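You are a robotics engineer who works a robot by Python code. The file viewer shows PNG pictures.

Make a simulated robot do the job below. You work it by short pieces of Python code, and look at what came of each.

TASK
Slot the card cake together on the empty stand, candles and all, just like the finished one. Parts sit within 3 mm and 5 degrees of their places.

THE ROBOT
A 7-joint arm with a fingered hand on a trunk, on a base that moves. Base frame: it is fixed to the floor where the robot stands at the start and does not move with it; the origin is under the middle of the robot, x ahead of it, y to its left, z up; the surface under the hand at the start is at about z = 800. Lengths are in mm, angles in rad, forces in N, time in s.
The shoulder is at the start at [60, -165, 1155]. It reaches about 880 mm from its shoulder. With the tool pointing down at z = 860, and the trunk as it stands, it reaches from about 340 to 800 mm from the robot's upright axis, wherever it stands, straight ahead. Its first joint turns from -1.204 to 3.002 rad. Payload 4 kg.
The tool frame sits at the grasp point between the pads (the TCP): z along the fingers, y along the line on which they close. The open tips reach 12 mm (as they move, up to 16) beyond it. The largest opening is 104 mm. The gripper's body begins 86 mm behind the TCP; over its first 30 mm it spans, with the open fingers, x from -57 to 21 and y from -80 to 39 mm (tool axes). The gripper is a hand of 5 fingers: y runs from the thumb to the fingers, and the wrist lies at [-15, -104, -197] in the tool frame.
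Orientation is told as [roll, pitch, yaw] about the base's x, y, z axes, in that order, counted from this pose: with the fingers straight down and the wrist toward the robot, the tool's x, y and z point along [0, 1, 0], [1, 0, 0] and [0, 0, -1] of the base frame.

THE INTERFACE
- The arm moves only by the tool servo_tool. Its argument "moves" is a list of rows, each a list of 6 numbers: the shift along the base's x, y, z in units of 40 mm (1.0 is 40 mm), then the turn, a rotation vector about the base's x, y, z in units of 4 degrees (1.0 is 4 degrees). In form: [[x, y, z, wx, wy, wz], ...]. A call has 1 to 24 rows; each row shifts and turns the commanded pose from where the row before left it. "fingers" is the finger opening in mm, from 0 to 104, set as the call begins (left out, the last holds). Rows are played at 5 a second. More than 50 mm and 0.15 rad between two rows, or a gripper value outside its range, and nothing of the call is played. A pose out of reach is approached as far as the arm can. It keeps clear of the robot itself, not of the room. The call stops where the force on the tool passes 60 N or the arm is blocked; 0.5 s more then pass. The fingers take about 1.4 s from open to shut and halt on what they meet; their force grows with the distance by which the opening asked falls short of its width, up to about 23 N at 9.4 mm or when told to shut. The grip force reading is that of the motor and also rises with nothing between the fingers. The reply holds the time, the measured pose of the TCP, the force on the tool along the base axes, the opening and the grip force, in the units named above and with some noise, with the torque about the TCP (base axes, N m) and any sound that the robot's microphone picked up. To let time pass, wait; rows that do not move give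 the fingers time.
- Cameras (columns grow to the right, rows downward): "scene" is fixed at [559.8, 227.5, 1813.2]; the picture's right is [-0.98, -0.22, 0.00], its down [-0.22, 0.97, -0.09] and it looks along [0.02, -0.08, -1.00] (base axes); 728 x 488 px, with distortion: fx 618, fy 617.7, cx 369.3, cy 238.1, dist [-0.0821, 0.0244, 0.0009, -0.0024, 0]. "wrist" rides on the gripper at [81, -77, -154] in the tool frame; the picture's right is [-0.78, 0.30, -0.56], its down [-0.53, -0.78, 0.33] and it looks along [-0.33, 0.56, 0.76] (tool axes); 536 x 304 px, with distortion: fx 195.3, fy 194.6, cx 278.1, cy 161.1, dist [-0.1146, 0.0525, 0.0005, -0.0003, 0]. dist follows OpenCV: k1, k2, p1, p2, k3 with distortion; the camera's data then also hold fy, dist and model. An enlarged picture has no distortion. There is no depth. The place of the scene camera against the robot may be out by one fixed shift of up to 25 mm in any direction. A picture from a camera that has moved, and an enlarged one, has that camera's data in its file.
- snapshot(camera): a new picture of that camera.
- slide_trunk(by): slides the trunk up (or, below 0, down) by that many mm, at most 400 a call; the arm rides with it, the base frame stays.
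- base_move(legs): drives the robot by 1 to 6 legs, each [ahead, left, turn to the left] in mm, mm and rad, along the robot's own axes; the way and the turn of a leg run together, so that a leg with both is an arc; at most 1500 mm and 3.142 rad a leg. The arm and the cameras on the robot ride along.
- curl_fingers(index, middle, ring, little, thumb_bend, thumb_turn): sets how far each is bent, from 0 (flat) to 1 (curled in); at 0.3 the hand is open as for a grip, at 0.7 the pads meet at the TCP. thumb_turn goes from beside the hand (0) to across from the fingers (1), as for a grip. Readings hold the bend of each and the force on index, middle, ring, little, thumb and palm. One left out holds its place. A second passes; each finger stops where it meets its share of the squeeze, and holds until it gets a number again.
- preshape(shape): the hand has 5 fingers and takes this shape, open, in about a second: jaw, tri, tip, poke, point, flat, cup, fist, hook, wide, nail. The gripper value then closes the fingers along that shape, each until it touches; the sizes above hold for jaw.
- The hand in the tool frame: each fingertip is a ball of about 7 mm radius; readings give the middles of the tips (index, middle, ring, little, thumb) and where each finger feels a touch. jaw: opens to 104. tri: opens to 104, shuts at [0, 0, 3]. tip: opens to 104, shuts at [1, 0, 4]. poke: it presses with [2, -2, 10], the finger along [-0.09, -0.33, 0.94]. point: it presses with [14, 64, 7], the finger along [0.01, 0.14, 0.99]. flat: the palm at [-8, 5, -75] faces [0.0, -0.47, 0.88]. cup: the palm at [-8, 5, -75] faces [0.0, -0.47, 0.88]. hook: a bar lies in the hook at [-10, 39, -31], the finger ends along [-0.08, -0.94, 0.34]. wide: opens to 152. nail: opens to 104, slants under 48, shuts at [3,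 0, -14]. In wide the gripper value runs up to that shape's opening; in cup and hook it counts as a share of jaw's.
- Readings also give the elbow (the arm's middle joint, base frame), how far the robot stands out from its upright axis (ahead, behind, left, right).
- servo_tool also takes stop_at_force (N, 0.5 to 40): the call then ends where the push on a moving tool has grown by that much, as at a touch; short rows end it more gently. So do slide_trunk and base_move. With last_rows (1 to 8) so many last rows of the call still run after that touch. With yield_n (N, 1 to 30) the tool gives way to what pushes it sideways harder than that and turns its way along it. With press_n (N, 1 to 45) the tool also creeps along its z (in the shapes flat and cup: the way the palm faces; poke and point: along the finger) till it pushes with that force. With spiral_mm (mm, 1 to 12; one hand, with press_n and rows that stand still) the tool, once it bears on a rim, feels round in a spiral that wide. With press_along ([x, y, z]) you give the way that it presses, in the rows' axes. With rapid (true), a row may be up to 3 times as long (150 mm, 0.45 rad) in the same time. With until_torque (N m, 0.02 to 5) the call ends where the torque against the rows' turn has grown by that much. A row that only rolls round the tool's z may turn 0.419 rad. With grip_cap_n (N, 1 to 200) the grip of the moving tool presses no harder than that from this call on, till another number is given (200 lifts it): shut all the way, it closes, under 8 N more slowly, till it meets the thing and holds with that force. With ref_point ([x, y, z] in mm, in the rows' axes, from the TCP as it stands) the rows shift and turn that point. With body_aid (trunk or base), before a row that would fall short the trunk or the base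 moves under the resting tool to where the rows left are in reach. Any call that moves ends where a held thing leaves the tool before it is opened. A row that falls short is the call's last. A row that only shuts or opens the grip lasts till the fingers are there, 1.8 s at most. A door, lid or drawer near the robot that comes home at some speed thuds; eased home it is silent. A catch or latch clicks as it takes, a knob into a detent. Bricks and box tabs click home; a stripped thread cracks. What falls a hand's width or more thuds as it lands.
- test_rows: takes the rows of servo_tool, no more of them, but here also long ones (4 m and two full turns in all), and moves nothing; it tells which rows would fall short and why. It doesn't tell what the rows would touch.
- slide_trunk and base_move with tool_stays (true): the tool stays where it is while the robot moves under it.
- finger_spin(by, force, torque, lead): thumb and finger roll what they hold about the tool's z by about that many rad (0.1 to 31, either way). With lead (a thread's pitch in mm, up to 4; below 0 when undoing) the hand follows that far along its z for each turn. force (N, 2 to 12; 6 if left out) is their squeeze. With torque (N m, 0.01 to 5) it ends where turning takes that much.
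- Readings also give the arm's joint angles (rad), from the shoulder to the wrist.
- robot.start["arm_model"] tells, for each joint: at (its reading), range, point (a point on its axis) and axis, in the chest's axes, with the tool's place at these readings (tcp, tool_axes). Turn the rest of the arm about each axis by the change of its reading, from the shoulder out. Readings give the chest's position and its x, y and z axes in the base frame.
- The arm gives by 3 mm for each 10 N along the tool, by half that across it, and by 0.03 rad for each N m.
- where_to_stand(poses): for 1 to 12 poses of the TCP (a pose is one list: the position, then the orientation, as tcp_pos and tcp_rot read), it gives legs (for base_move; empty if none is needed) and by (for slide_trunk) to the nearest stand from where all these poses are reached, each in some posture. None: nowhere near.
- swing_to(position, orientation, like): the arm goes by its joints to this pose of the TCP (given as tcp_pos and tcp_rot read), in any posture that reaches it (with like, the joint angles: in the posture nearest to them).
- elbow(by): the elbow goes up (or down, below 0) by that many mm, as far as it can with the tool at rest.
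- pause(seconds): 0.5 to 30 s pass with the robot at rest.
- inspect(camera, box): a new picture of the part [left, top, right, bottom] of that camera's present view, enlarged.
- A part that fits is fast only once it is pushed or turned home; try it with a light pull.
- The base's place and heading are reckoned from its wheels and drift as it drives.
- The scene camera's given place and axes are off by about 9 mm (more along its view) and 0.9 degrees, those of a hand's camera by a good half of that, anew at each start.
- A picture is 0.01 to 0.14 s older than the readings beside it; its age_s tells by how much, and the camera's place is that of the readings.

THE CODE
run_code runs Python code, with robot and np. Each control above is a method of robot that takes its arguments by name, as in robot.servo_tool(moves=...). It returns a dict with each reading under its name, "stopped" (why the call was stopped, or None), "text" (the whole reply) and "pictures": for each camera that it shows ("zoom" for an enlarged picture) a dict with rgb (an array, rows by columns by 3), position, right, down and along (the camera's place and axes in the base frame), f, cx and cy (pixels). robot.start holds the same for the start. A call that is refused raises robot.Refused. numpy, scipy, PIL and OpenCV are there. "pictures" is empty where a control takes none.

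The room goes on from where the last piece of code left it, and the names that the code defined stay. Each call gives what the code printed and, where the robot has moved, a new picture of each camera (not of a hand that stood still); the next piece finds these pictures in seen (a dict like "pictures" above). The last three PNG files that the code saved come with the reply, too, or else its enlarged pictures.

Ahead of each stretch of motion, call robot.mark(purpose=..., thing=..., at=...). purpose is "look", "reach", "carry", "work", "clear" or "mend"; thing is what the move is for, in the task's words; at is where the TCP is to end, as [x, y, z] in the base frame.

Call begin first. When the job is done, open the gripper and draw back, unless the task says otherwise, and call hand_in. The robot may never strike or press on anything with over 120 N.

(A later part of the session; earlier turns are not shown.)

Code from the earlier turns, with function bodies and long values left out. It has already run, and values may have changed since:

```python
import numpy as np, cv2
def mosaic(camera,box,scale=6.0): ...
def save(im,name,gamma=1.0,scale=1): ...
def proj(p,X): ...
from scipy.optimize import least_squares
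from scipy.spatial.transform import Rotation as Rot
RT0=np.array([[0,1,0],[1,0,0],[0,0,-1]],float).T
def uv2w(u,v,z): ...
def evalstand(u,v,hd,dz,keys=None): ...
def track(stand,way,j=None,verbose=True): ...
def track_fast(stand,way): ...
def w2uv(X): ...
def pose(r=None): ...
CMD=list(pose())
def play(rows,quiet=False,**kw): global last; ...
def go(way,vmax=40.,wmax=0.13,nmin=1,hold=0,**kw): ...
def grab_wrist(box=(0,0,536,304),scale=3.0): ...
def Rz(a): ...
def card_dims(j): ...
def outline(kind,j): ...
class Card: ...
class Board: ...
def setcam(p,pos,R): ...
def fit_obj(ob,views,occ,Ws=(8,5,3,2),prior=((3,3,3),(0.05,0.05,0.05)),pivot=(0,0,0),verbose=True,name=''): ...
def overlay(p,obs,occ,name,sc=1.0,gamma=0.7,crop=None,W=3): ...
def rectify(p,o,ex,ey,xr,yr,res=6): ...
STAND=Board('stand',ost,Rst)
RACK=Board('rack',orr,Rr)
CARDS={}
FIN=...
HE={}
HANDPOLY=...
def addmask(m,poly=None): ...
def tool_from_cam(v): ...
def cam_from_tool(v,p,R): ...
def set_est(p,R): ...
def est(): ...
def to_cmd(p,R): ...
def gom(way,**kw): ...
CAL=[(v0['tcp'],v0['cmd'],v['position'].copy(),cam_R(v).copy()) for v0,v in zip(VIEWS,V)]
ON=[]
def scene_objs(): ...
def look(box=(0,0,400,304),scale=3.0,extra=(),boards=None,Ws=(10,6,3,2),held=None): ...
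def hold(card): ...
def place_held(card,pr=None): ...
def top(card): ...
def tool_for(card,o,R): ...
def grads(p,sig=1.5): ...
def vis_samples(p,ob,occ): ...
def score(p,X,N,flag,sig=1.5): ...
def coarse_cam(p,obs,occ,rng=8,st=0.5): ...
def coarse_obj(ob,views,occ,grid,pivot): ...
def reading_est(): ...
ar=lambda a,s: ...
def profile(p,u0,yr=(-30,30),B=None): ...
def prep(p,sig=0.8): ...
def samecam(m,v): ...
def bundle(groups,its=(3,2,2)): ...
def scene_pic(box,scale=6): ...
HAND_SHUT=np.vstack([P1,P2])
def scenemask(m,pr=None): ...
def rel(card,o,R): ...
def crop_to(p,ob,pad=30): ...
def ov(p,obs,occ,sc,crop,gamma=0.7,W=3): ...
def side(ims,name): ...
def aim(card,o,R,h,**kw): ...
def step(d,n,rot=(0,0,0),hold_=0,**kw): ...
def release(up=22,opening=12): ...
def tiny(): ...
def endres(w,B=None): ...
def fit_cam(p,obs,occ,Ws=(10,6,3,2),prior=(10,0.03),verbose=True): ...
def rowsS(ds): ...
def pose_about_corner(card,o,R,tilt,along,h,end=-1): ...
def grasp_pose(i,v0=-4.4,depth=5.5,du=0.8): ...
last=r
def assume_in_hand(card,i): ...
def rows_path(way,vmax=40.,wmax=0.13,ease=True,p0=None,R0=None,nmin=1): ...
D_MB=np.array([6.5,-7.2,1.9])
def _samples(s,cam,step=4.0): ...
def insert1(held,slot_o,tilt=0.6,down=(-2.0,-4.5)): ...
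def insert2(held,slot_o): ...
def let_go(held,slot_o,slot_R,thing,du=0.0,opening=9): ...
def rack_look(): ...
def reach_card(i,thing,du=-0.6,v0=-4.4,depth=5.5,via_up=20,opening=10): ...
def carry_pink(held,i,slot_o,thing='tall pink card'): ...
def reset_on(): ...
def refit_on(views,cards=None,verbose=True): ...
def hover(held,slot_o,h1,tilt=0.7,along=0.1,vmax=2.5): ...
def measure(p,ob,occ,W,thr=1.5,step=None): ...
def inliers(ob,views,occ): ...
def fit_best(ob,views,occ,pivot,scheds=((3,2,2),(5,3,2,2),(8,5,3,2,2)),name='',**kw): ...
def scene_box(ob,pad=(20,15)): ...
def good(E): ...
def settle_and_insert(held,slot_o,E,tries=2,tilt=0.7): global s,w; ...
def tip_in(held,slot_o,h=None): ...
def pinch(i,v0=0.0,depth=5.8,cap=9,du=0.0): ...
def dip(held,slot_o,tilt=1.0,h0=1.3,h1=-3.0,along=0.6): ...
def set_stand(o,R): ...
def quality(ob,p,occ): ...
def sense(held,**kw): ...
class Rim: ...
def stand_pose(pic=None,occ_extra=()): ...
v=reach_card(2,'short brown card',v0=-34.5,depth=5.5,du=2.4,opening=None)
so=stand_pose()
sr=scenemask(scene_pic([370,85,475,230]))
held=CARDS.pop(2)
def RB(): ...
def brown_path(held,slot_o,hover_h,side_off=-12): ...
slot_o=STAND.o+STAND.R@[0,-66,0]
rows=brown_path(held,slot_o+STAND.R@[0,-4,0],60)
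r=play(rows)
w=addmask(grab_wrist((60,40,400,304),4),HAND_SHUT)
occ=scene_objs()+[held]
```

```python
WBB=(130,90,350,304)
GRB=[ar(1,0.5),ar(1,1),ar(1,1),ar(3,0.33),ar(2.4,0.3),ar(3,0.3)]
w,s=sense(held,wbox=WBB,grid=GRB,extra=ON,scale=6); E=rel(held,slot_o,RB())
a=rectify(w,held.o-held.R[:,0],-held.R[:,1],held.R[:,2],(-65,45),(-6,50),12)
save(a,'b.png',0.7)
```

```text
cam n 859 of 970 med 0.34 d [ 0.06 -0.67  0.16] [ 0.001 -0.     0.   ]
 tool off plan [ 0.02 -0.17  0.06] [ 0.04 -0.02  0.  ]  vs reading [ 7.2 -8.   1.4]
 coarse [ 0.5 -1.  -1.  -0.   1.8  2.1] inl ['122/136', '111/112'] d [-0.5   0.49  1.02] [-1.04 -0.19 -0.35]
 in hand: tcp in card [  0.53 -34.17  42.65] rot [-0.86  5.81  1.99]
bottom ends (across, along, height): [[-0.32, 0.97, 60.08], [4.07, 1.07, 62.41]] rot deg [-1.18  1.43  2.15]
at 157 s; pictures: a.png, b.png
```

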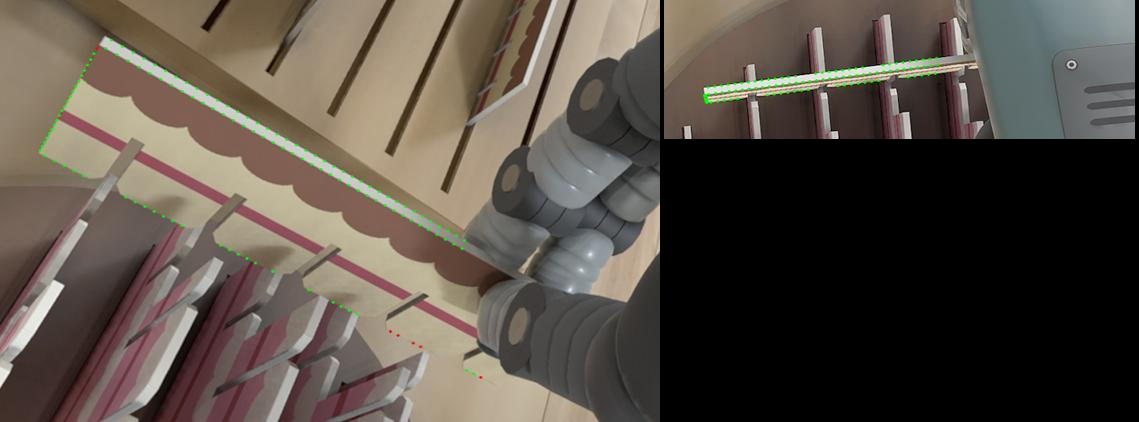

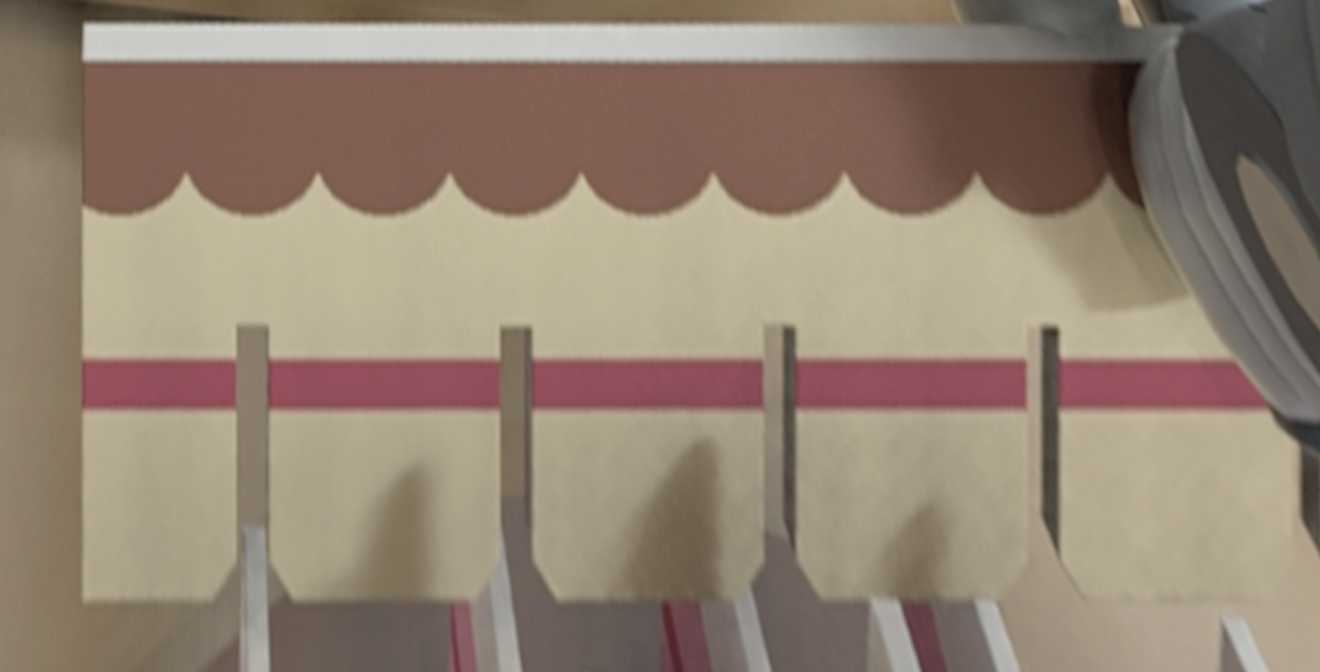

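```python
def bpose(held,slot_o,h,du=0.0,dv=0.0,tilt=0.0):
    return tool_for(held,slot_o+STAND.R@[du,dv,h],RB()@Rot.from_rotvec([np.radians(tilt),0,0]).as_matrix())
r=gom([bpose(held,slot_o,54),bpose(held,slot_o,48)],vmax=4,wmax=0.02,stop_at_force=2.5)
if r['stopped']: set_est(*reading_est())
w,s=sense(held,wbox=WBB,extra=ON,scale=6); E=rel(held,slot_o,RB())
assert np.abs(E[:,:2]).max()<1.8 and held.q>0.7
r=gom([bpose(held,slot_o,45.5),bpose(held,slot_o,27)],vmax=3,wmax=0.02,stop_at_force=2.5)
if r['stopped']: set_est(*reading_est())
w,s=sense(held,wbox=WBB,extra=ON,scale=6); E=rel(held,slot_o,RB())
save(mosaic('wrist',[220,150,350,260],6)['rgb'],'b.png',0.7)
```

```text
t158.1 tcp [469.5, 185.9, 910.8] [0.019, -0.098, -1.302] lag [-0.3  2.7  1. ] [-0.002  0.001 -0.007] F [-0.5, 0.4, 0.4] T [0.01, -0.04, -0.03] w 0.0 ff [3.4, 3.4, 0.0, 0.1, 6.9, 0.0] stop None
    ['touch: [[7.5, 1.5, 2.5], [-9.6, 1.3, 2.9], -, -, [-1.3, -1.1, 3.0]]', "joints allow a turn about the tool's z of: [3.491, -2.443]"]
cam n 792 of 870 med 0.3 d [0.91 1.57 2.01] [ 0.002  0.001 -0.005]
 tool off plan [ 0.02 -0.28 -1.16] [ 0.13  0.03 -0.3 ]  vs reading [ 6.  -8.6  1.7]
 card inl ['119/125', '114/114'] d [ 0.03 -0.07 -0.06] [0.03 0.07 0.02]
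 in hand: tcp in card [  0.5  -34.1   42.71] rot [-0.82  5.88  2.01]
bottom ends (across, along, height): [[0.63, -0.05, 46.78], [0.05, -0.05, 46.78]] rot deg [ 0.    0.2  -0.28]
t160.1 tcp [469.0, 186.2, 890.3] [0.02, -0.1, -1.291] lag [-0.8  2.6  0.3] [-0.001  0.001 -0.001] F [0.0, 0.9, 0.4] T [-0.02, 0.01, 0.01] w 0.0 ff [3.5, 3.6, 0.0, 0.0, 7.0, 0.1] stop None
    ['touch: [[7.9, 0.0, 3.6], [-10.0, 0.6, 2.5], -, -, [-1.4, -1.1, 2.7]]', "joints allow a turn about the tool's z of: [3.316, -2.443]"]
cam n 550 of 765 med 0.4 d [ 1.86 -1.05  0.21] [0.003 0.011 0.003]
 tool off plan [-0.03  0.43  0.45] [0.34 0.53 0.16]  vs reading [ 6.3 -8.2  2.9]
 card inl ['78/111', '110/110'] d [-0.34 -0.73 -0.16] [ 0.3  -0.67 -0.58]
 in hand: tcp in card [  0.88 -33.36  42.87] rot [-0.54  5.21  1.42]
 retry [ 0.   0.  -0.8 -0.2 -0.5 -1. ] inl ['81/111', '89/111'] d [-0.23 -0.1   0.85] [ 0.36 -1.58  0.36]
 retry [-0.6  0.   0.8 -0.5 -1.  -0.8] inl ['81/111', '89/111'] d [ 0.35 -0.08 -0.75] [ 0.6  -1.08  0.11]
 in hand: tcp in card [  0.88 -33.36  42.87] rot [-0.54  5.21  1.42] q 0.7
bottom ends (across, along, height): [[0.13, -0.94, 26.93], [-0.74, -0.94, 27.39]] rot deg [-0.23 -0.34 -0.43]
at 160 s; pictures: scene, wrist, a.png, b.png
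```

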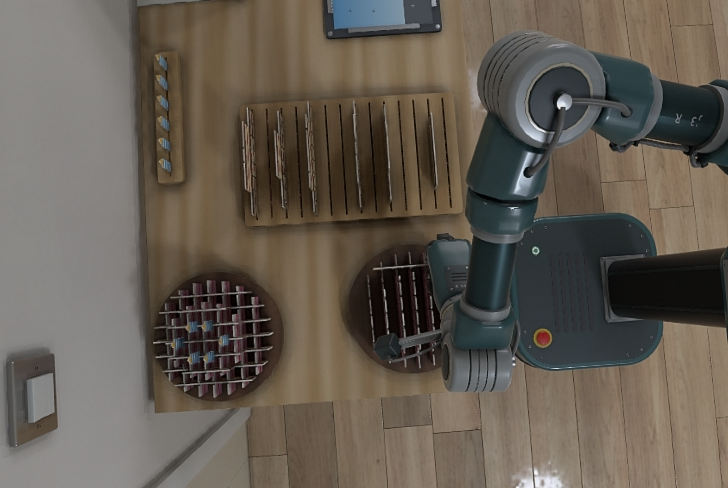

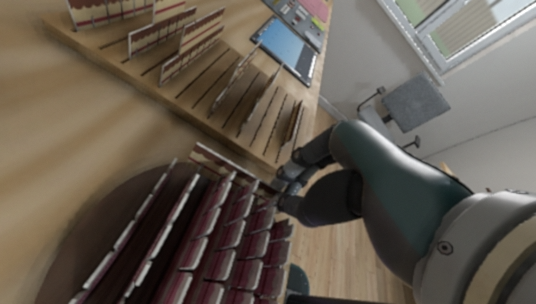

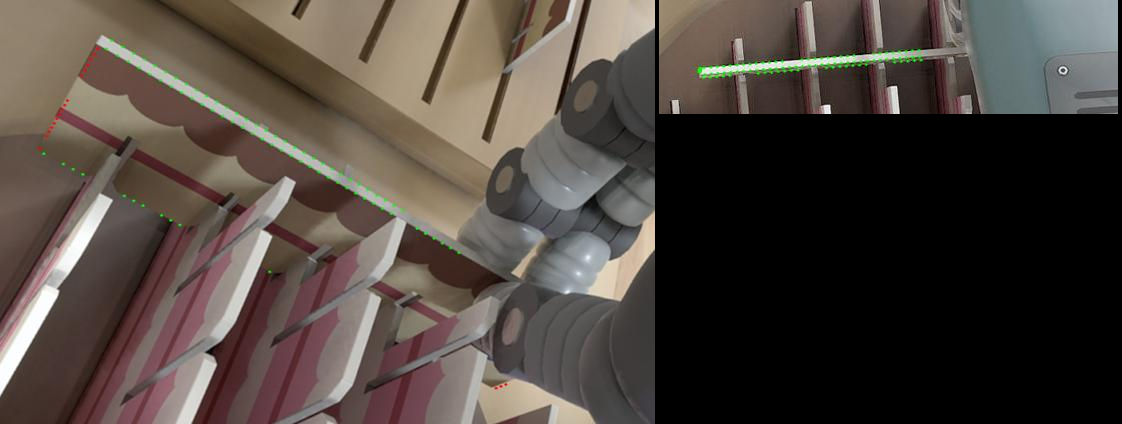

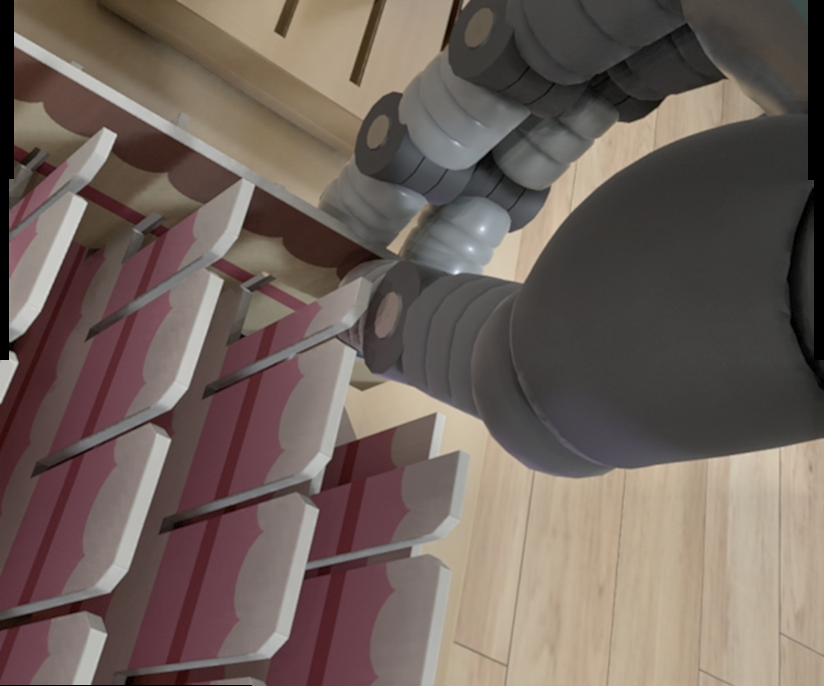

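```python
def calib(C):
    def f(x):
        Rmb=Rot.from_rotvec(x[0:3]).as_matrix(); Rct=HE['Rct']@Rot.from_rotvec(x[6:9]).as_matrix(); c=HE['c']+x[9:12]; r=[]
        for (p,R),cmd,pos,Rc_ in C:
            pm=Rmb@(p-[500,150,880])+[500,150,880]+x[3:6]; Rm=Rmb@R
            Rv=Rc_.T@Rct
            r+=[(pos-Rv@c-pm)/0.6,Rot.from_matrix(Rv@Rm.T).as_rotvec()/0.0015]
        return np.r_[np.concatenate(r),x[9:12]/1.0]
    s=least_squares(f,np.r_[0,0,0,D_MB,np.zeros(6)],loss='soft_l1'); r=s.fun[:-3].reshape(-1,6)
    print(s.x.round(4),'rms',np.sqrt(np.median(r**2,0)).round(2),'last',r[-3:].round(1)); return s.x
xcal=calib(CAL[1:])
RMB=Rot.from_rotvec(xcal[:3]).as_matrix(); DMB=xcal[3:6].copy(); PMB=np.array([500.,150,880])
p_old,R_old=est(); cam_p=p_old+R_old@HE['c']; cam_Rm=HE['Rct']@R_old.T; place_held(held)
HE['Rct']=HE['Rct']@Rot.from_rotvec(xcal[6:9]).as_matrix(); HE['c']=HE['c']+xcal[9:12]
Rn=cam_Rm.T@HE['Rct']; set_est(cam_p-Rn@HE['c'],Rn); hold(held)
def reading_est():
    p,R=pose(); return RMB@(p-PMB)+PMB+DMB,RMB@R
def locate(w,obs,occ,rng=2.5):
    """camera fit, tied to the arm's readings"""
    p0,R0=reading_est(); cam_from_tool(w,p0,R0)
    d,_=coarse_cam(w,obs,occ,rng=rng,st=0.33); x=np.r_[d,0,0,0]
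    for W in (5,3,2,2):
        ms=[(o,measure(w,o,occ,max(W,int(round(w['f']/260))) if isinstance(o,Board) else W)) for o in obs]; ms=[(o,m) for o,m in ms if m and len(m['w'])]
        X=np.vstack([m['L']@o.R.T+o.o for o,m in ms]); N=np.vstack([m['N'] for o,m in ms]); U=np.vstack([m['uv'] for o,m in ms]); wt=np.concatenate([m['w']*(0.35 if o.kind=='rack' or o in FIN else 0.8) for o,m in ms])
        def f(x):
            cam_from_tool(w,p0+x[:3],Rot.from_rotvec(x[3:]).as_matrix()@R0)
            r=((proj(w,X)-U)*N).sum(1)*wt; c=max(0.5,W/3)
            return np.r_[np.sign(r)*c*np.sqrt(np.log1p((r/c)**2)),x[:3]/0.7,x[3:]/0.0008]
        x=least_squares(f,x,x_scale=[1,1,1,.004,.004,.004]).x; f(x)
    r=((proj(w,X)-U)*N).sum(1)
    print('cam inl',(np.abs(r)<0.8).sum(),'of',sum(m['n'] for o,m in ms),'vs reading',(x[:3]@STAND.R).round(2),np.degrees(x[3:]@STAND.R).round(2))
    set_est(*tool_from_cam(w))
def _sense1(held,wbox=(100,110,350,304),grid=None,poly=None,extra=(),show=True,scale=5,name='a.png',sc=0.8):
    w=addmask(grab_wrist(wbox,scale),HAND_SHUT if poly is None else poly); place_held(held,reading_est())
    locate(w,[STAND,RACK]+list(extra),scene_objs()+[held]); place_held(held)
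    s=scenemask(scene_pic(scene_box(held)))
    pv=(est()[0]+est()[1]@[0,0,3.5]-held.o)@held.R; nm=' card'
    if grid is not None:
        d=coarse_obj(held,[w,s],scene_objs(),grid,pv); nm=' coarse %s'%d[0].round(1)
    fit_best(held,[w,s],scene_objs(),pv,name=nm)
    held.prev=(held.ho.copy(),held.hR.copy()); hold(held)
    print(' in hand: tcp in card',((est()[0]-held.o)@held.R).round(2),'rot',np.degrees(Rot.from_matrix(RT0@held.hR).as_rotvec()).round(2))
    if show: side([ov(w,[held,STAND],scene_objs()+[held],sc,crop_to(w,held,50)),ov(s,[held],scene_objs(),sc,crop_to(s,held,50))],name)
    else: tiny()
    return w,s
w,s=_sense1(held,wbox=WBB,extra=ON,scale=6); E=rel(held,slot_o,RB())
```

```text
[ 0.001  0.001 -0.004  5.823 -7.561  1.896  0.001  0.003  0.003  0.296  0.378  0.355] rms [0.63 0.61 0.71 0.74 0.57 0.62] last [[ 1.5  0.2 -1.  -0.6  0.1 -0.7]
 [-0.6 -0.7 -0.5 -0.5 -0.9  1. ]
 [-0.  -0.   1.5  0.2  6.5 -1.2]]
cam inl 485 of 768 vs reading [-1.02  0.25  0.6 ] [ 0.05 -0.01 -0.  ]
 card inl ['93/113', '111/111'] d [ 0.27  0.69 -0.4 ] [-0.22  0.12 -0.13]
 in hand: tcp in card [ -0.15 -34.16  43.26] rot [-0.94  5.28  1.46]
bottom ends (across, along, height): [[0.19, -0.98, 26.75], [-0.72, -0.98, 26.55]] rot deg [ 0.1  -0.36 -0.45]
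at 160 s; pictures: a.png
```

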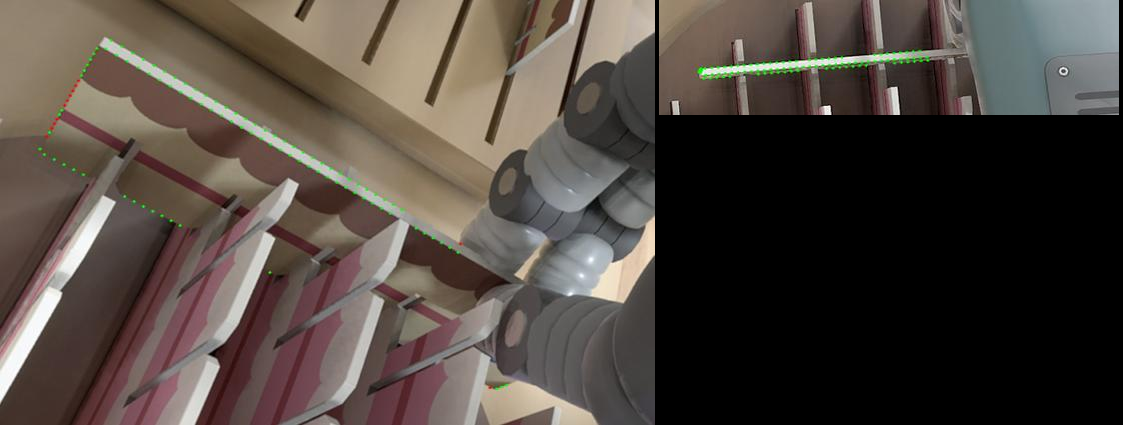

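```python
so=stand_pose(occ_extra=[held]); slot_o=STAND.o+STAND.R@[0,-66,0]; E=rel(held,slot_o,RB())
r=gom([bpose(held,slot_o,25),bpose(held,slot_o,15.5)],vmax=2,wmax=0.02,stop_at_force=2.5,hold=2)
if r['stopped']: set_est(*reading_est())
w,s=_sense1(held,wbox=WBB,extra=ON,scale=6); E=rel(held,slot_o,RB())
save(mosaic('wrist',[200,150,350,260],6)['rgb'],'b.png',0.7)
```

```text
stand moved since start [-0.21  1.25  0.  ] [ 0.    0.   -0.51] rim n 74
bottom ends (across, along, height): [[0.24, -1.04, 26.75], [-0.75, -1.04, 26.55]] rot deg [ 0.09 -0.36 -0.49]
t162.1 tcp [468.3, 185.1, 879.5] [0.018, -0.097, -1.281] lag [-2.8  2.   0.6] [-0.004  0.     0.001] F [0.5, 0.0, -0.1] T [0.04, -0.01, 0.0] w 0.0 ff [3.4, 3.7, 0.0, 0.0, 7.0, 0.0] stop None
    ['mean force: [-0.15, 0.36, 0.08]', 'touch: [[8.1, 0.3, 3.0], [-8.8, 1.2, 2.4], -, -, [-0.4, -1.3, 2.9]]', "joints allow a turn about the tool's z of: [3.316, -2.443]"]
cam inl 435 of 722 vs reading [ 0.5  -0.01  0.51] [-0.02  0.02 -0.07]
 card inl ['85/94', '109/111'] d [-0.17 -0.03  0.25] [ 0.19  0.19 -0.05]
 in hand: tcp in card [  0.01 -34.12  43.01] rot [-0.75  5.47  1.4 ]
bottom ends (across, along, height): [[0.23, -0.53, 16.18], [0.13, -0.53, 15.88]] rot deg [ 0.15 -0.07 -0.05]
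at 162 s; pictures: scene, wrist, a.png, b.png
```

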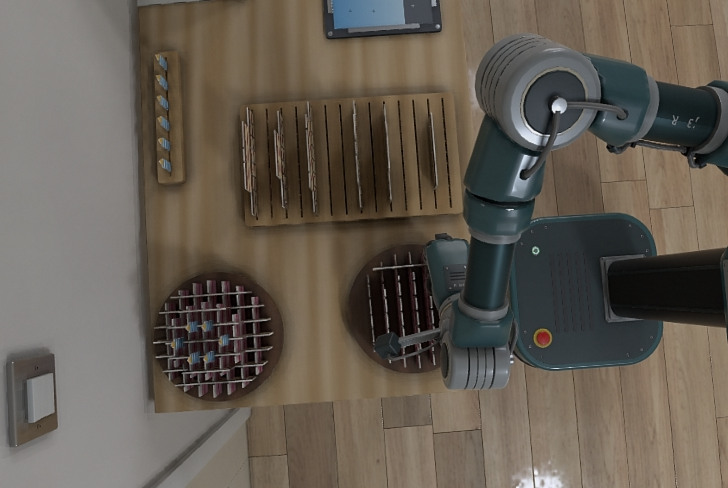

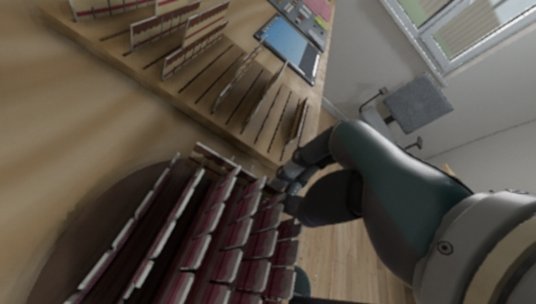

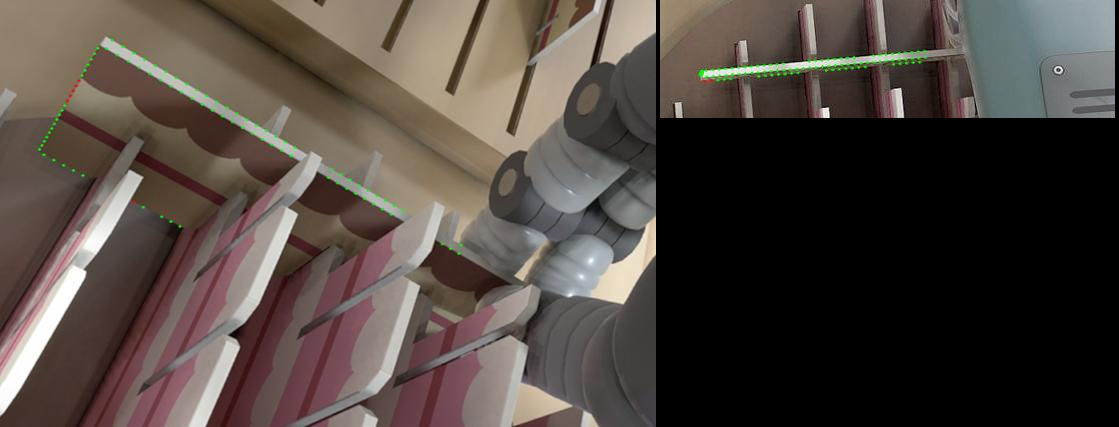

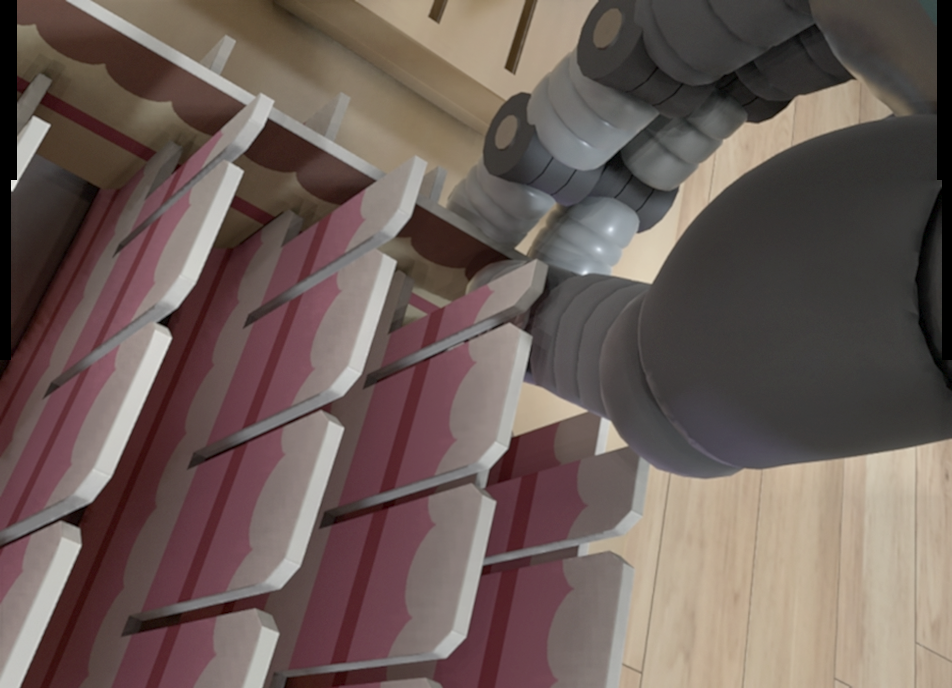

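```python
r=play(rowsS([(0,0,-1),(0,0,-0.8)]),stop_at_force=2.5,quiet=True)
robot.mark(purpose='clear',thing='short brown card',at=(est()[0]+[0,0,45]-D_MB).tolist())
r=play(rowsS([(0,-0.7,0),(0,-0.8,0),(0,0,0)]),fingers=8); print(r['fingertips'])
def seated_height(card,slot_o,hs=(0,25),wbox=WBB,poly=HANDPOLY,scale=5):
    w=addmask(grab_wrist(wbox,scale),poly); card.o=slot_o.copy(); card.R=RB(); others=[c_ for c_ in scene_objs() if c_ is not card]
    locate(w,[STAND,RACK]+[c_ for c_ in ON if c_ is not card],others+[card])
    s=scenemask(scene_pic(scene_box(card)))
    card.o=slot_o+[0,0,np.mean(hs)]
    d=coarse_obj(card,[w,s],others,[[0],ar(0.6,0.6),ar((hs[1]-hs[0])/2+1,0.3),ar(4,0.3),[0],[0]],(0,0,22))
    fit_obj(card,[w,s],others,Ws=(3,2,2),pivot=(0,0,22),prior=((0.4,0.5,3),(0.05,0.01,0.005)),name='coarse %s'%d[0].round(1))
    E=rel(card,slot_o,RB())
    side([ov(w,[card],others+[card],0.9,crop_to(w,card,60)),ov(s,[card],others,0.9,crop_to(s,card,60))],'a.png')
    return E
E=seated_height(held,slot_o,(0,16))
```

```text
t164.6 tcp [470.4, 184.0, 878.1] [0.018, -0.097, -1.281] lag [-1.1  2.3  1. ] [-0.004  0.     0.001] F [-0.5, -0.6, 0.2] T [0.0, -0.04, -0.01] w 9.4 ff [0.1, 0.0, 0.0, 0.1, 0.0, 0.0] stop None
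    ["joints allow a turn about the tool's z of: [3.491, -2.443]"]
[[9.4, 11.5, 4.3], [-9.6, 10.7, 3.6], [-24.4, -7.6, -56.2], [-35.7, -8.2, -62.0], [-0.8, -11.8, 3.2]]
cam inl 472 of 683 vs reading [-0.45  0.24  0.07] [-0.06  0.03 -0.06]
coarse [ 0.   0.  -7.5  0.2  0.   0. ] inl ['74/79', '110/110'] d [ 0.54  0.2  -0.91] [-0.35 -0.01 -0.09]
bottom ends (across, along, height): [[0.64, 0.14, -0.56], [0.45, 0.14, -0.26]] rot deg [-0.15 -0.01 -0.09]
at 165 s; pictures: scene, wrist, a.png
```

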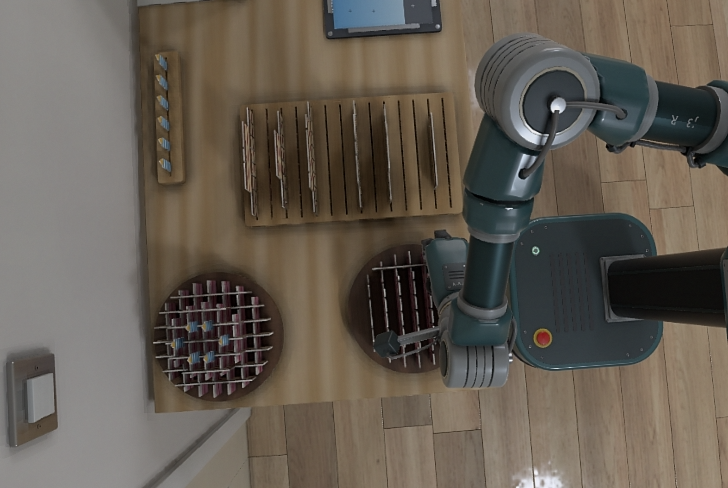

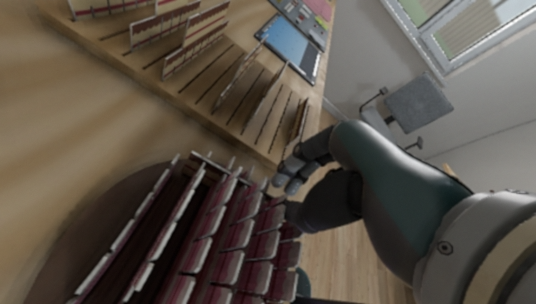

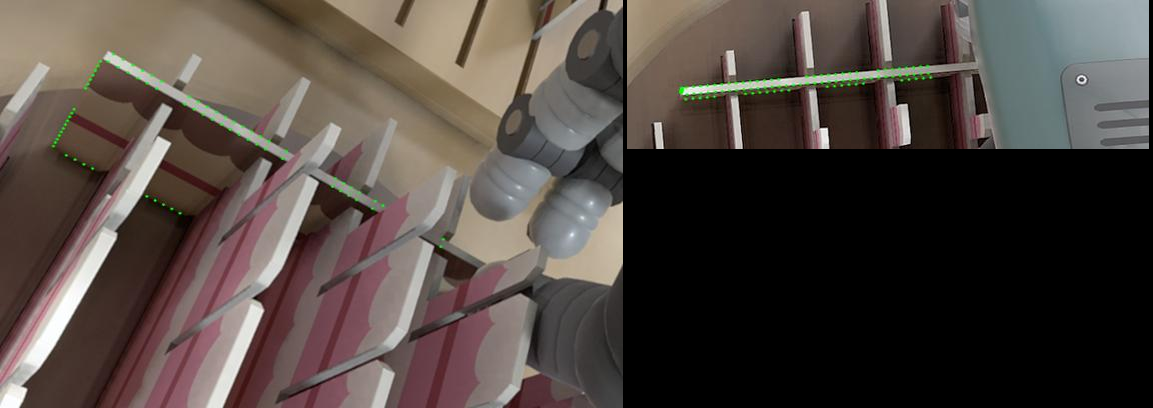

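```python
def done_brown(held,slot_o):
    held.o=slot_o.copy(); held.R=RB(); held.zmin=823.; ON.append(held)
def rack_look():
    w=addmask(grab_wrist((100,60,400,304),4)); locate(w,[RACK]+list(CARDS.values())+FIN+ON,scene_objs()); return w
def reach_card(i,thing,du=0.0,v0=0.0,depth=5.5,rise=0,opening=None):
    gp,Rg=grasp_pose(i,v0=v0,du=du,depth=depth)
    robot.mark(purpose='reach',thing=thing,at=(gp-D_MB).tolist())
    p,R=est(); way=[]
    if rise: p=p+[0,0,rise]; way=[(p,R)]
    zt=max(p[2]+10,940); d=gp-p; d[2]=0; d/=np.linalg.norm(d)
    Rm=Rot.from_rotvec(Rot.from_matrix(Rg@R.T).as_rotvec()*0.1).as_matrix()@R
    way+=[(np.r_[(p+d*18)[:2],zt],Rm),(np.r_[(gp-d*12)[:2],max(925,gp[2]+35)],Rg),(gp+[0,0,19],Rg)]
    r=gom(way,vmax=36,wmax=0.135,**({} if opening is None else dict(fingers=opening)))
    so=stand_pose(); refit_on([so],[c_ for c_ in ON if c_.kind=='B'][-1:])
    v=rack_look(); c=CARDS[i]; sr=scenemask(scene_pic(scene_box(c)))
    c.o=RACK.o+RACK.R@[(i-6.5)*24,((c.o-RACK.o)@RACK.R)[1],-12.1]; c.R=RACK.R.copy()
    coarse_obj(c,[v,sr],scene_objs(),[[0],ar(2,0.5),[0],[0],ar(2.6,0.13),[0]],(0,0,6))
    fit_obj(c,[v,sr],scene_objs(),Ws=(3,2),prior=((0.3,2,0.5),(0.003,0.03,0.003)),name='target')
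    print('   ',((c.o-RACK.o)@RACK.R-[(i-6.5)*24,0,0]).round(2),np.degrees(Rot.from_matrix(RACK.R.T@c.R).as_rotvec()).round(2),'tips',[last['fingertips'][k] for k in (0,1,4)])
    gp,Rg=grasp_pose(i,v0=v0,du=du,depth=depth)
    r=gom([(gp+[0,0,12],Rg),(gp,Rg)],vmax=5,stop_at_force=3)
    v=rack_look(); print('off target',((est()[0]-gp)@RACK.R).round(2))
    overlay(v,[c],scene_objs(),'a.png',0.8,crop=(200,240,880,680))
    return v
done_brown(held,slot_o)
v=reach_card(1,'second short brown card',v0=-44,du=0.5,rise=42)
```

```text
t168.7 tcp [513.4, -36.4, 869.0] [0.005, -0.081, 0.286] lag [-5.   1.   1.5] [ 0.001  0.    -0.005] F [0.2, 0.3, -0.3] T [-0.02, 0.0, 0.02] w 9.4 ff [0.1, 0.1, 0.1, 0.0, 0.0, 0.1] stop None
    ["joints allow a turn about the tool's z of: [5.585, -0.349]"]
stand moved since start [-0.02  0.98  0.  ] [ 0.    0.   -0.41] rim n 175
  B [ -0.27 -66.44  -0.23] [-0.46 -0.17 -0.21]
cam inl 797 of 974 vs reading [0.4  0.39 0.5 ] [0.   0.04 0.04]
target inl ['107/107', '97/97'] d [ 0.18  0.02 -0.21] [ 0.12 -0.28 -0.02]
    [  0.17  -0.29 -12.31] [ 0.12 -0.15 -0.02] tips [[9.4, 11.5, 4.3], [-9.6, 10.7, 3.6], [-0.8, -11.8, 3.2]]
t170.4 tcp [520.3, -35.6, 848.7] [-0.004, -0.077, 0.295] lag [-2.   0.8  1.2] [-0.003  0.002  0.   ] F [-0.2, 0.3, -0.5] T [0.01, -0.03, 0.03] w 9.4 ff [0.0, 0.1, 0.1, 0.0, 0.1, 0.0] stop None
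    ["joints allow a turn about the tool's z of: [5.585, -0.349]"]
cam inl 619 of 796 vs reading [-0.57  0.27 -0.21] [ 0.05 -0.06  0.  ]
off target [ 1.81 -1.22 -1.01]
at 170 s; pictures: scene, wrist, a.png
```

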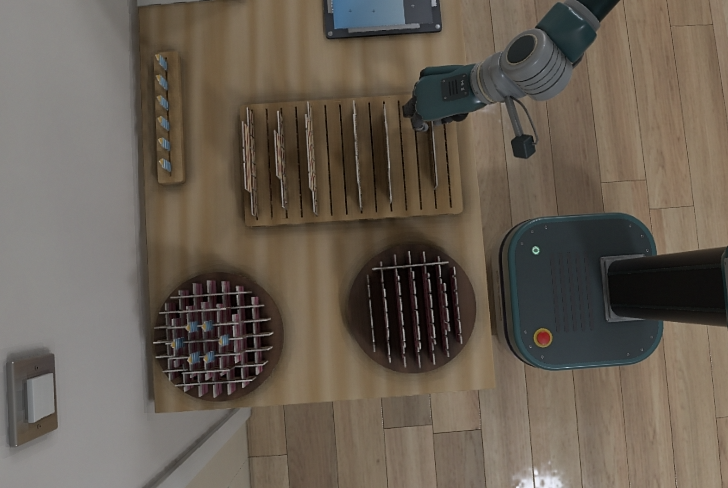

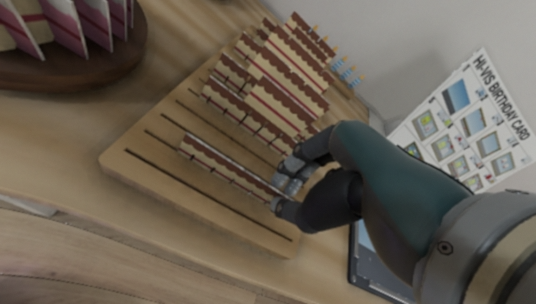

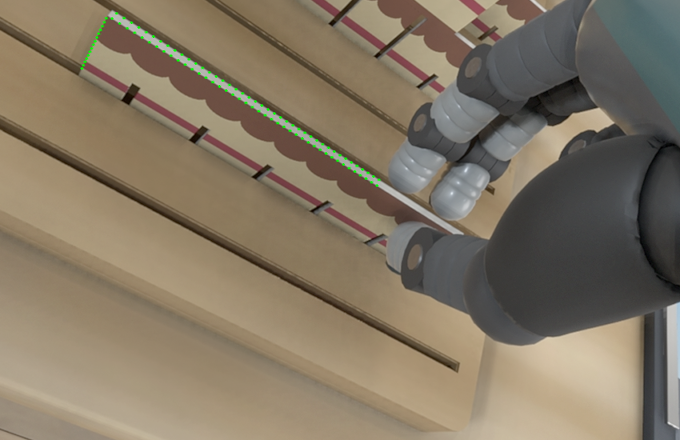

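```python
def brown_path(held,slot_o,hover_h,side_off=0,zc=104):
    o=held.o.copy(); o[2]=RACK.o[2]
    r1=np.r_[0,0,17/40,0,0,0]; r1=[(r1*k).tolist() for k in (0.15,0.33,0.52)]
    p0=CMD[0]+[0,0,17]
    Rm=lambda f:Rz(f*(Rot.from_matrix(RB()@RACK.R.T).as_rotvec()[2]))@RACK.R
    w2=o+RACK.R@[0,30,92]; w4=slot_o+STAND.R@[0,side_off,max(hover_h+10,zc)]
    way=[tool_for(held,o+RACK.R@[0,8,55],RACK.R),tool_for(held,w2,Rm(0.08)),tool_for(held,np.r_[((w2+w4)/2)[:2],w4[2]+6],Rm(0.6)),tool_for(held,w4,RB()),tool_for(held,slot_o+[0,0,hover_h],RB())]
    return r1+rows_path([to_cmd(*x) for x in way],vmax=38,wmax=0.138,p0=p0)
def play_long(rows,**kw):
    if len(rows)<=24: return play(rows,**kw)
    play(rows[:3],quiet=True,**kw); return play(rows[3:],**kw)
held=pinch(1,v0=-44,depth=5.5)
slot_o=STAND.o+STAND.R@[0,66,0]
robot.mark(purpose='carry',thing='second short brown card',at=(tool_for(held,slot_o+[0,0,14],RB())[0]-D_MB).tolist())
rows=brown_path(held,slot_o+STAND.R@[0,4,0],60,side_off=8); print(len(rows))
t=robot.test_rows(moves=rows[-24:] if len(rows)>24 else rows)['text']; print(t)
assert 'every row' in t
r=play_long(rows); print(r['joint angles'])
w,s=sense(held,wbox=WBB,grid=GRB,extra=ON,scale=6); E=rel(held,slot_o,RB())
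```

```text
t172.5 tcp [518.0, -35.3, 848.7] [-0.004, -0.077, 0.295] lag [-1.7  0.5  0.2] [-0.003  0.002  0.   ] F [0.1, -0.2, -0.2] T [-0.02, 0.02, -0.02] w 1.7 ff [3.6, 2.9, 0.0, 0.0, 6.5, 0.0] stop None
    ['mean force: [-0.22, 0.2, -0.04]', 'touch: [[8.5, 0.6, 3.0], [-9.1, 1.3, 2.9], -, -, [0.1, -1.6, 3.1]]', "joints allow a turn about the tool's z of: [5.585, -0.349]"]
[[7.5, 6.0, 4.6], [-10.5, 5.8, 2.6], [-25.0, -7.2, -63.2], [-36.2, -7.6, -67.8], [0.2, -6.6, 2.5]]
22
every row is in reach
fingertips at the last pose, as now bent (base frame): [[430.0, 309.0, 920.0], [412.0, 303.0, 921.0], [393.0, 316.0, 986.0], [382.0, 314.0, 991.0], [418.0, 319.0, 921.0]]
t177.4 tcp [418.1, 313.6, 922.8] [-0.006, -0.082, -1.249] lag [-3.7  2.4 -0.3] [-0.006  0.005  0.   ] F [0.6, -0.3, -0.1] T [0.01, 0.0, 0.01] w 2.1 ff [3.5, 3.3, 0.0, 0.0, 6.9, 0.1] stop None
    ['touch: [[8.0, 0.8, 3.1], [-10.4, 0.8, 3.6], -, -, [0.7, -0.1, 2.3]]', "joints allow a turn about the tool's z of: [3.491, -2.793]"]
[1.712, -0.07, -1.861, 1.508, -1.454, 2.011, -0.075]
cam inl 717 of 1052 vs reading [0.55 0.56 0.69] [-0.03  0.   -0.01]
 coarse [ 0.5  0.   0.  -0.7  2.1  0.3] inl ['123/149', '107/128'] d [-0.13  0.05  0.05] [ 0.05 -0.17  0.13]
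 in hand: tcp in card [ -0.76 -44.16  42.72] rot [-0.5   6.36  0.22]
 retry [ 0.6  0.   0.  -0.8  2.5  0.5] inl ['123/149', '107/128'] d [-0.23  0.05  0.05] [ 0.12 -0.57 -0.07]
 retry [ 0.   0.   0.  -0.8  2.   0. ] inl ['123/149', '107/128'] d [0.37 0.05 0.07] [ 0.11 -0.07  0.43]
 in hand: tcp in card [ -0.76 -44.16  42.72] rot [-0.5   6.36  0.22] q 0.83
bottom ends (across, along, height): [[-7.79, 0.82, 58.26], [-6.87, 0.84, 60.08]] rot deg [-0.91  1.69  0.44]
at 177 s; pictures: scene, wrist, a.png
```

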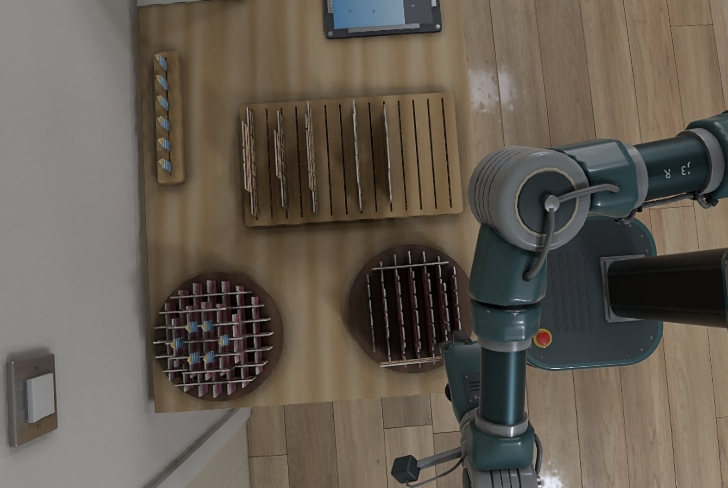

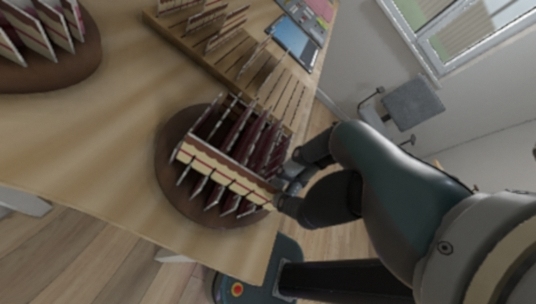

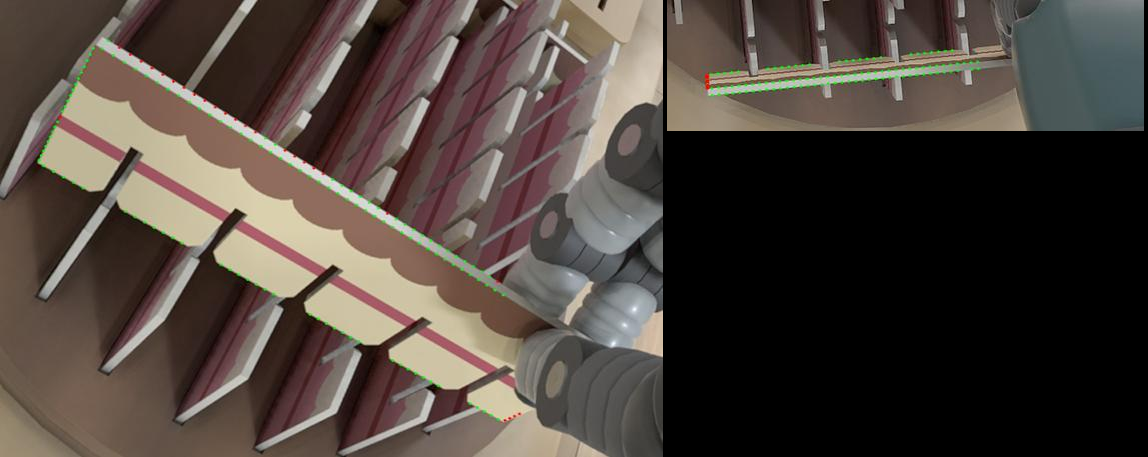

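```python
way=[bpose(held,slot_o,54),bpose(held,slot_o,48)]
rows=rows_path([to_cmd(*x) for x in way+[bpose(held,slot_o,14)]],vmax=4,wmax=0.02)
t=robot.test_rows(moves=rows)['text']; print(t)
assert 'every row' in t
r=gom(way,vmax=4,wmax=0.02,stop_at_force=2.5); print(r['joint angles'])
if r['stopped']: set_est(*reading_est())
w,s=_sense1(held,wbox=WBB,extra=ON,scale=6); E=rel(held,slot_o,RB())
save(mosaic('wrist',[220,140,350,250],6)['rgb'],'b.png',0.7)
```

```text
every row is in reach
fingertips at the last pose, as now bent (base frame): [[430.0, 303.0, 876.0], [413.0, 298.0, 875.0], [392.0, 310.0, 943.0], [381.0, 308.0, 947.0], [418.0, 313.0, 875.0]]
t179.2 tcp [419.8, 307.3, 911.9] [0.012, -0.113, -1.261] lag [-2.3  2.   0.7] [-0.007  0.002 -0.002] F [-1.0, 0.3, -0.1] T [-0.03, 0.01, 0.01] w 1.9 ff [3.1, 3.0, 0.1, 0.0, 6.4, 0.0] stop None
    ['touch: [[8.8, 0.6, 3.4], [-10.2, 1.0, 3.1], -, -, [-0.5, -2.2, 2.5]]', "joints allow a turn about the tool's z of: [3.316, -2.793]"]
[1.696, -0.075, -1.89, 1.511, -1.468, 2.011, -0.049]
cam inl 701 of 1034 vs reading [-0.02  0.72 -0.29] [-0.02  0.05  0.05]
 card inl ['111/148', '127/127'] d [-0.25 -0.11 -0.03] [ 0.34 -0.45  0.87]
 in hand: tcp in card [ -0.48 -44.03  42.75] rot [-0.11  5.91  1.07]
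bottom ends (across, along, height): [[-0.66, 0.76, 48.69], [0.93, 0.77, 47.85]] rot deg [ 0.42 -0.54  0.78]
at 179 s; pictures: scene, wrist, a.png, b.png
```

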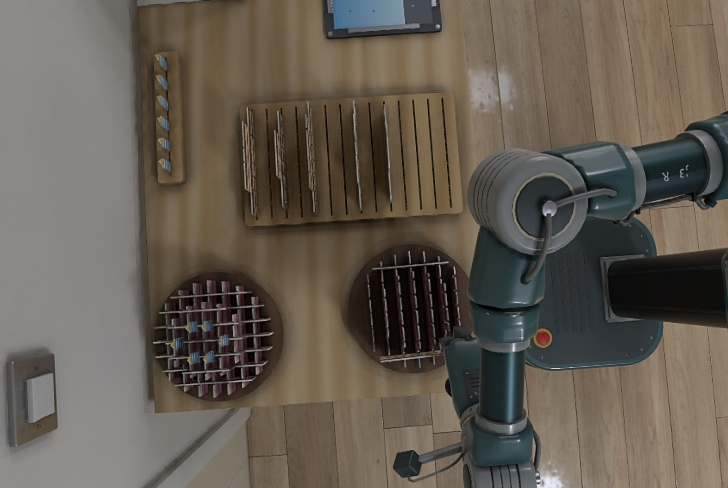

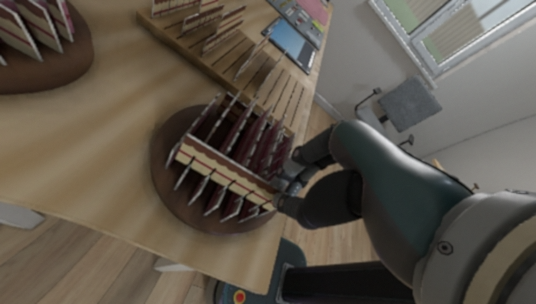

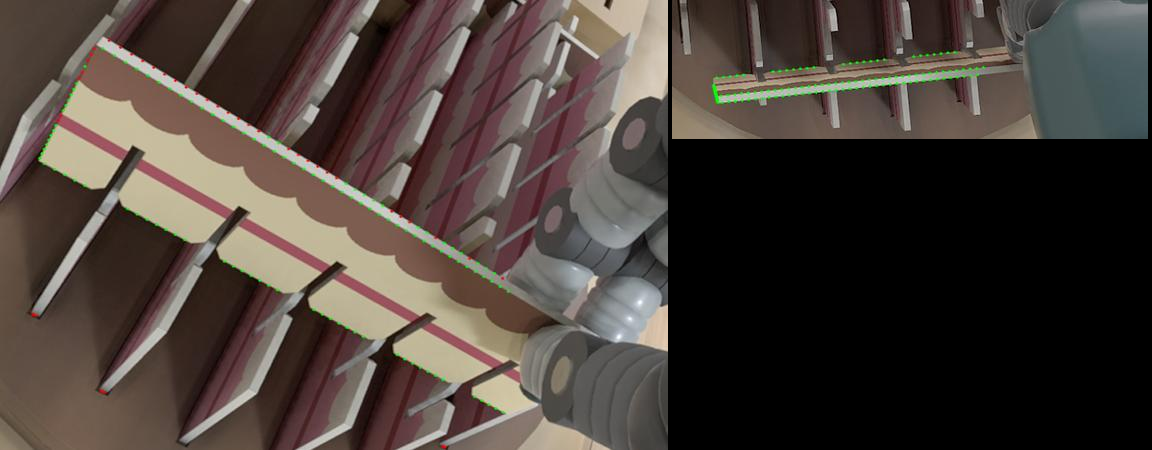

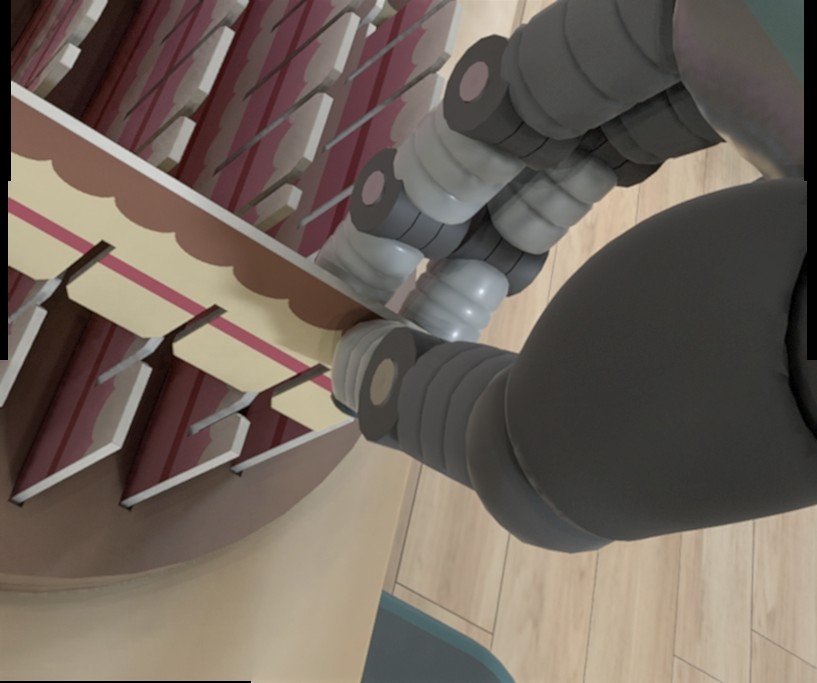

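```python
r=gom([bpose(held,slot_o,46),bpose(held,slot_o,27)],vmax=3.5,wmax=0.02,stop_at_force=2.5)
assert not r['stopped']
w,s=_sense1(held,wbox=WBB,extra=ON,scale=6); E=rel(held,slot_o,RB())
assert np.abs(E[:,:2]).max()<1.8 and abs(E[0,2]-E[1,2])<3
r=gom([bpose(held,slot_o,25),bpose(held,slot_o,17)],vmax=2,wmax=0.02,stop_at_force=2.5)
w,s=_sense1(held,wbox=WBB,extra=ON,scale=6); E=rel(held,slot_o,RB())
save(mosaic('wrist',[220,140,350,250],6)['rgb'],'b.png',0.7)
```

```text
t181.2 tcp [421.0, 306.5, 890.9] [0.009, -0.103, -1.277] lag [-0.6  1.   0.6] [-0.005 -0.002 -0.005] F [-1.5, -0.4, 0.5] T [0.0, -0.01, -0.02] w 1.9 ff [3.1, 3.0, 0.1, 0.1, 6.3, 0.0] stop None
    ['touch: [[8.5, 1.0, 2.6], [-9.5, 1.2, 3.5], -, -, [-0.2, -1.3, 2.7]]', "joints allow a turn about the tool's z of: [3.316, -2.618]"]
cam inl 333 of 877 vs reading [-0.75  1.58  0.94] [ 0.04 -0.05  0.03]
 card inl ['97/138', '99/126'] d [ 0.47  0.11 -0.71] [ 0.01  0.12 -0.01]
 in hand: tcp in card [ -0.96 -44.14  43.47] rot [-0.1   6.03  1.06]
bottom ends (across, along, height): [[1.23, 0.97, 28.11], [0.85, 0.98, 27.36]] rot deg [ 0.37  0.22 -0.19]
t183.0 tcp [419.2, 306.7, 880.2] [0.001, -0.101, -1.268] lag [-1.4  0.4  0.4] [-0.     0.002  0.   ] F [-0.1, -0.1, 0.3] T [-0.01, 0.01, -0.04] w 1.7 ff [2.5, 2.4, 0.0, 0.0, 5.0, 0.1] stop None
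    ['touch: [[8.1, 1.3, 2.2], [-10.8, 1.1, 2.3], -, -, [0.4, -1.1, 2.5]]', "joints allow a turn about the tool's z of: [3.316, -2.618]"]
cam inl 470 of 779 vs reading [0.59 1.25 0.39] [-0.06  0.01 -0.01]
 card inl ['110/136', '100/123'] d [-0.36  0.41  0.95] [-0.85  1.56 -0.82]
 in hand: tcp in card [ -0.67 -44.58  42.51] rot [-1.01  7.58  0.29]
bottom ends (across, along, height): [[-0.01, 0.07, 15.36], [-1.13, 0.09, 17.41]] rot deg [-1.    1.81 -0.57]
at 183 s; pictures: scene, wrist, a.png, b.png
```

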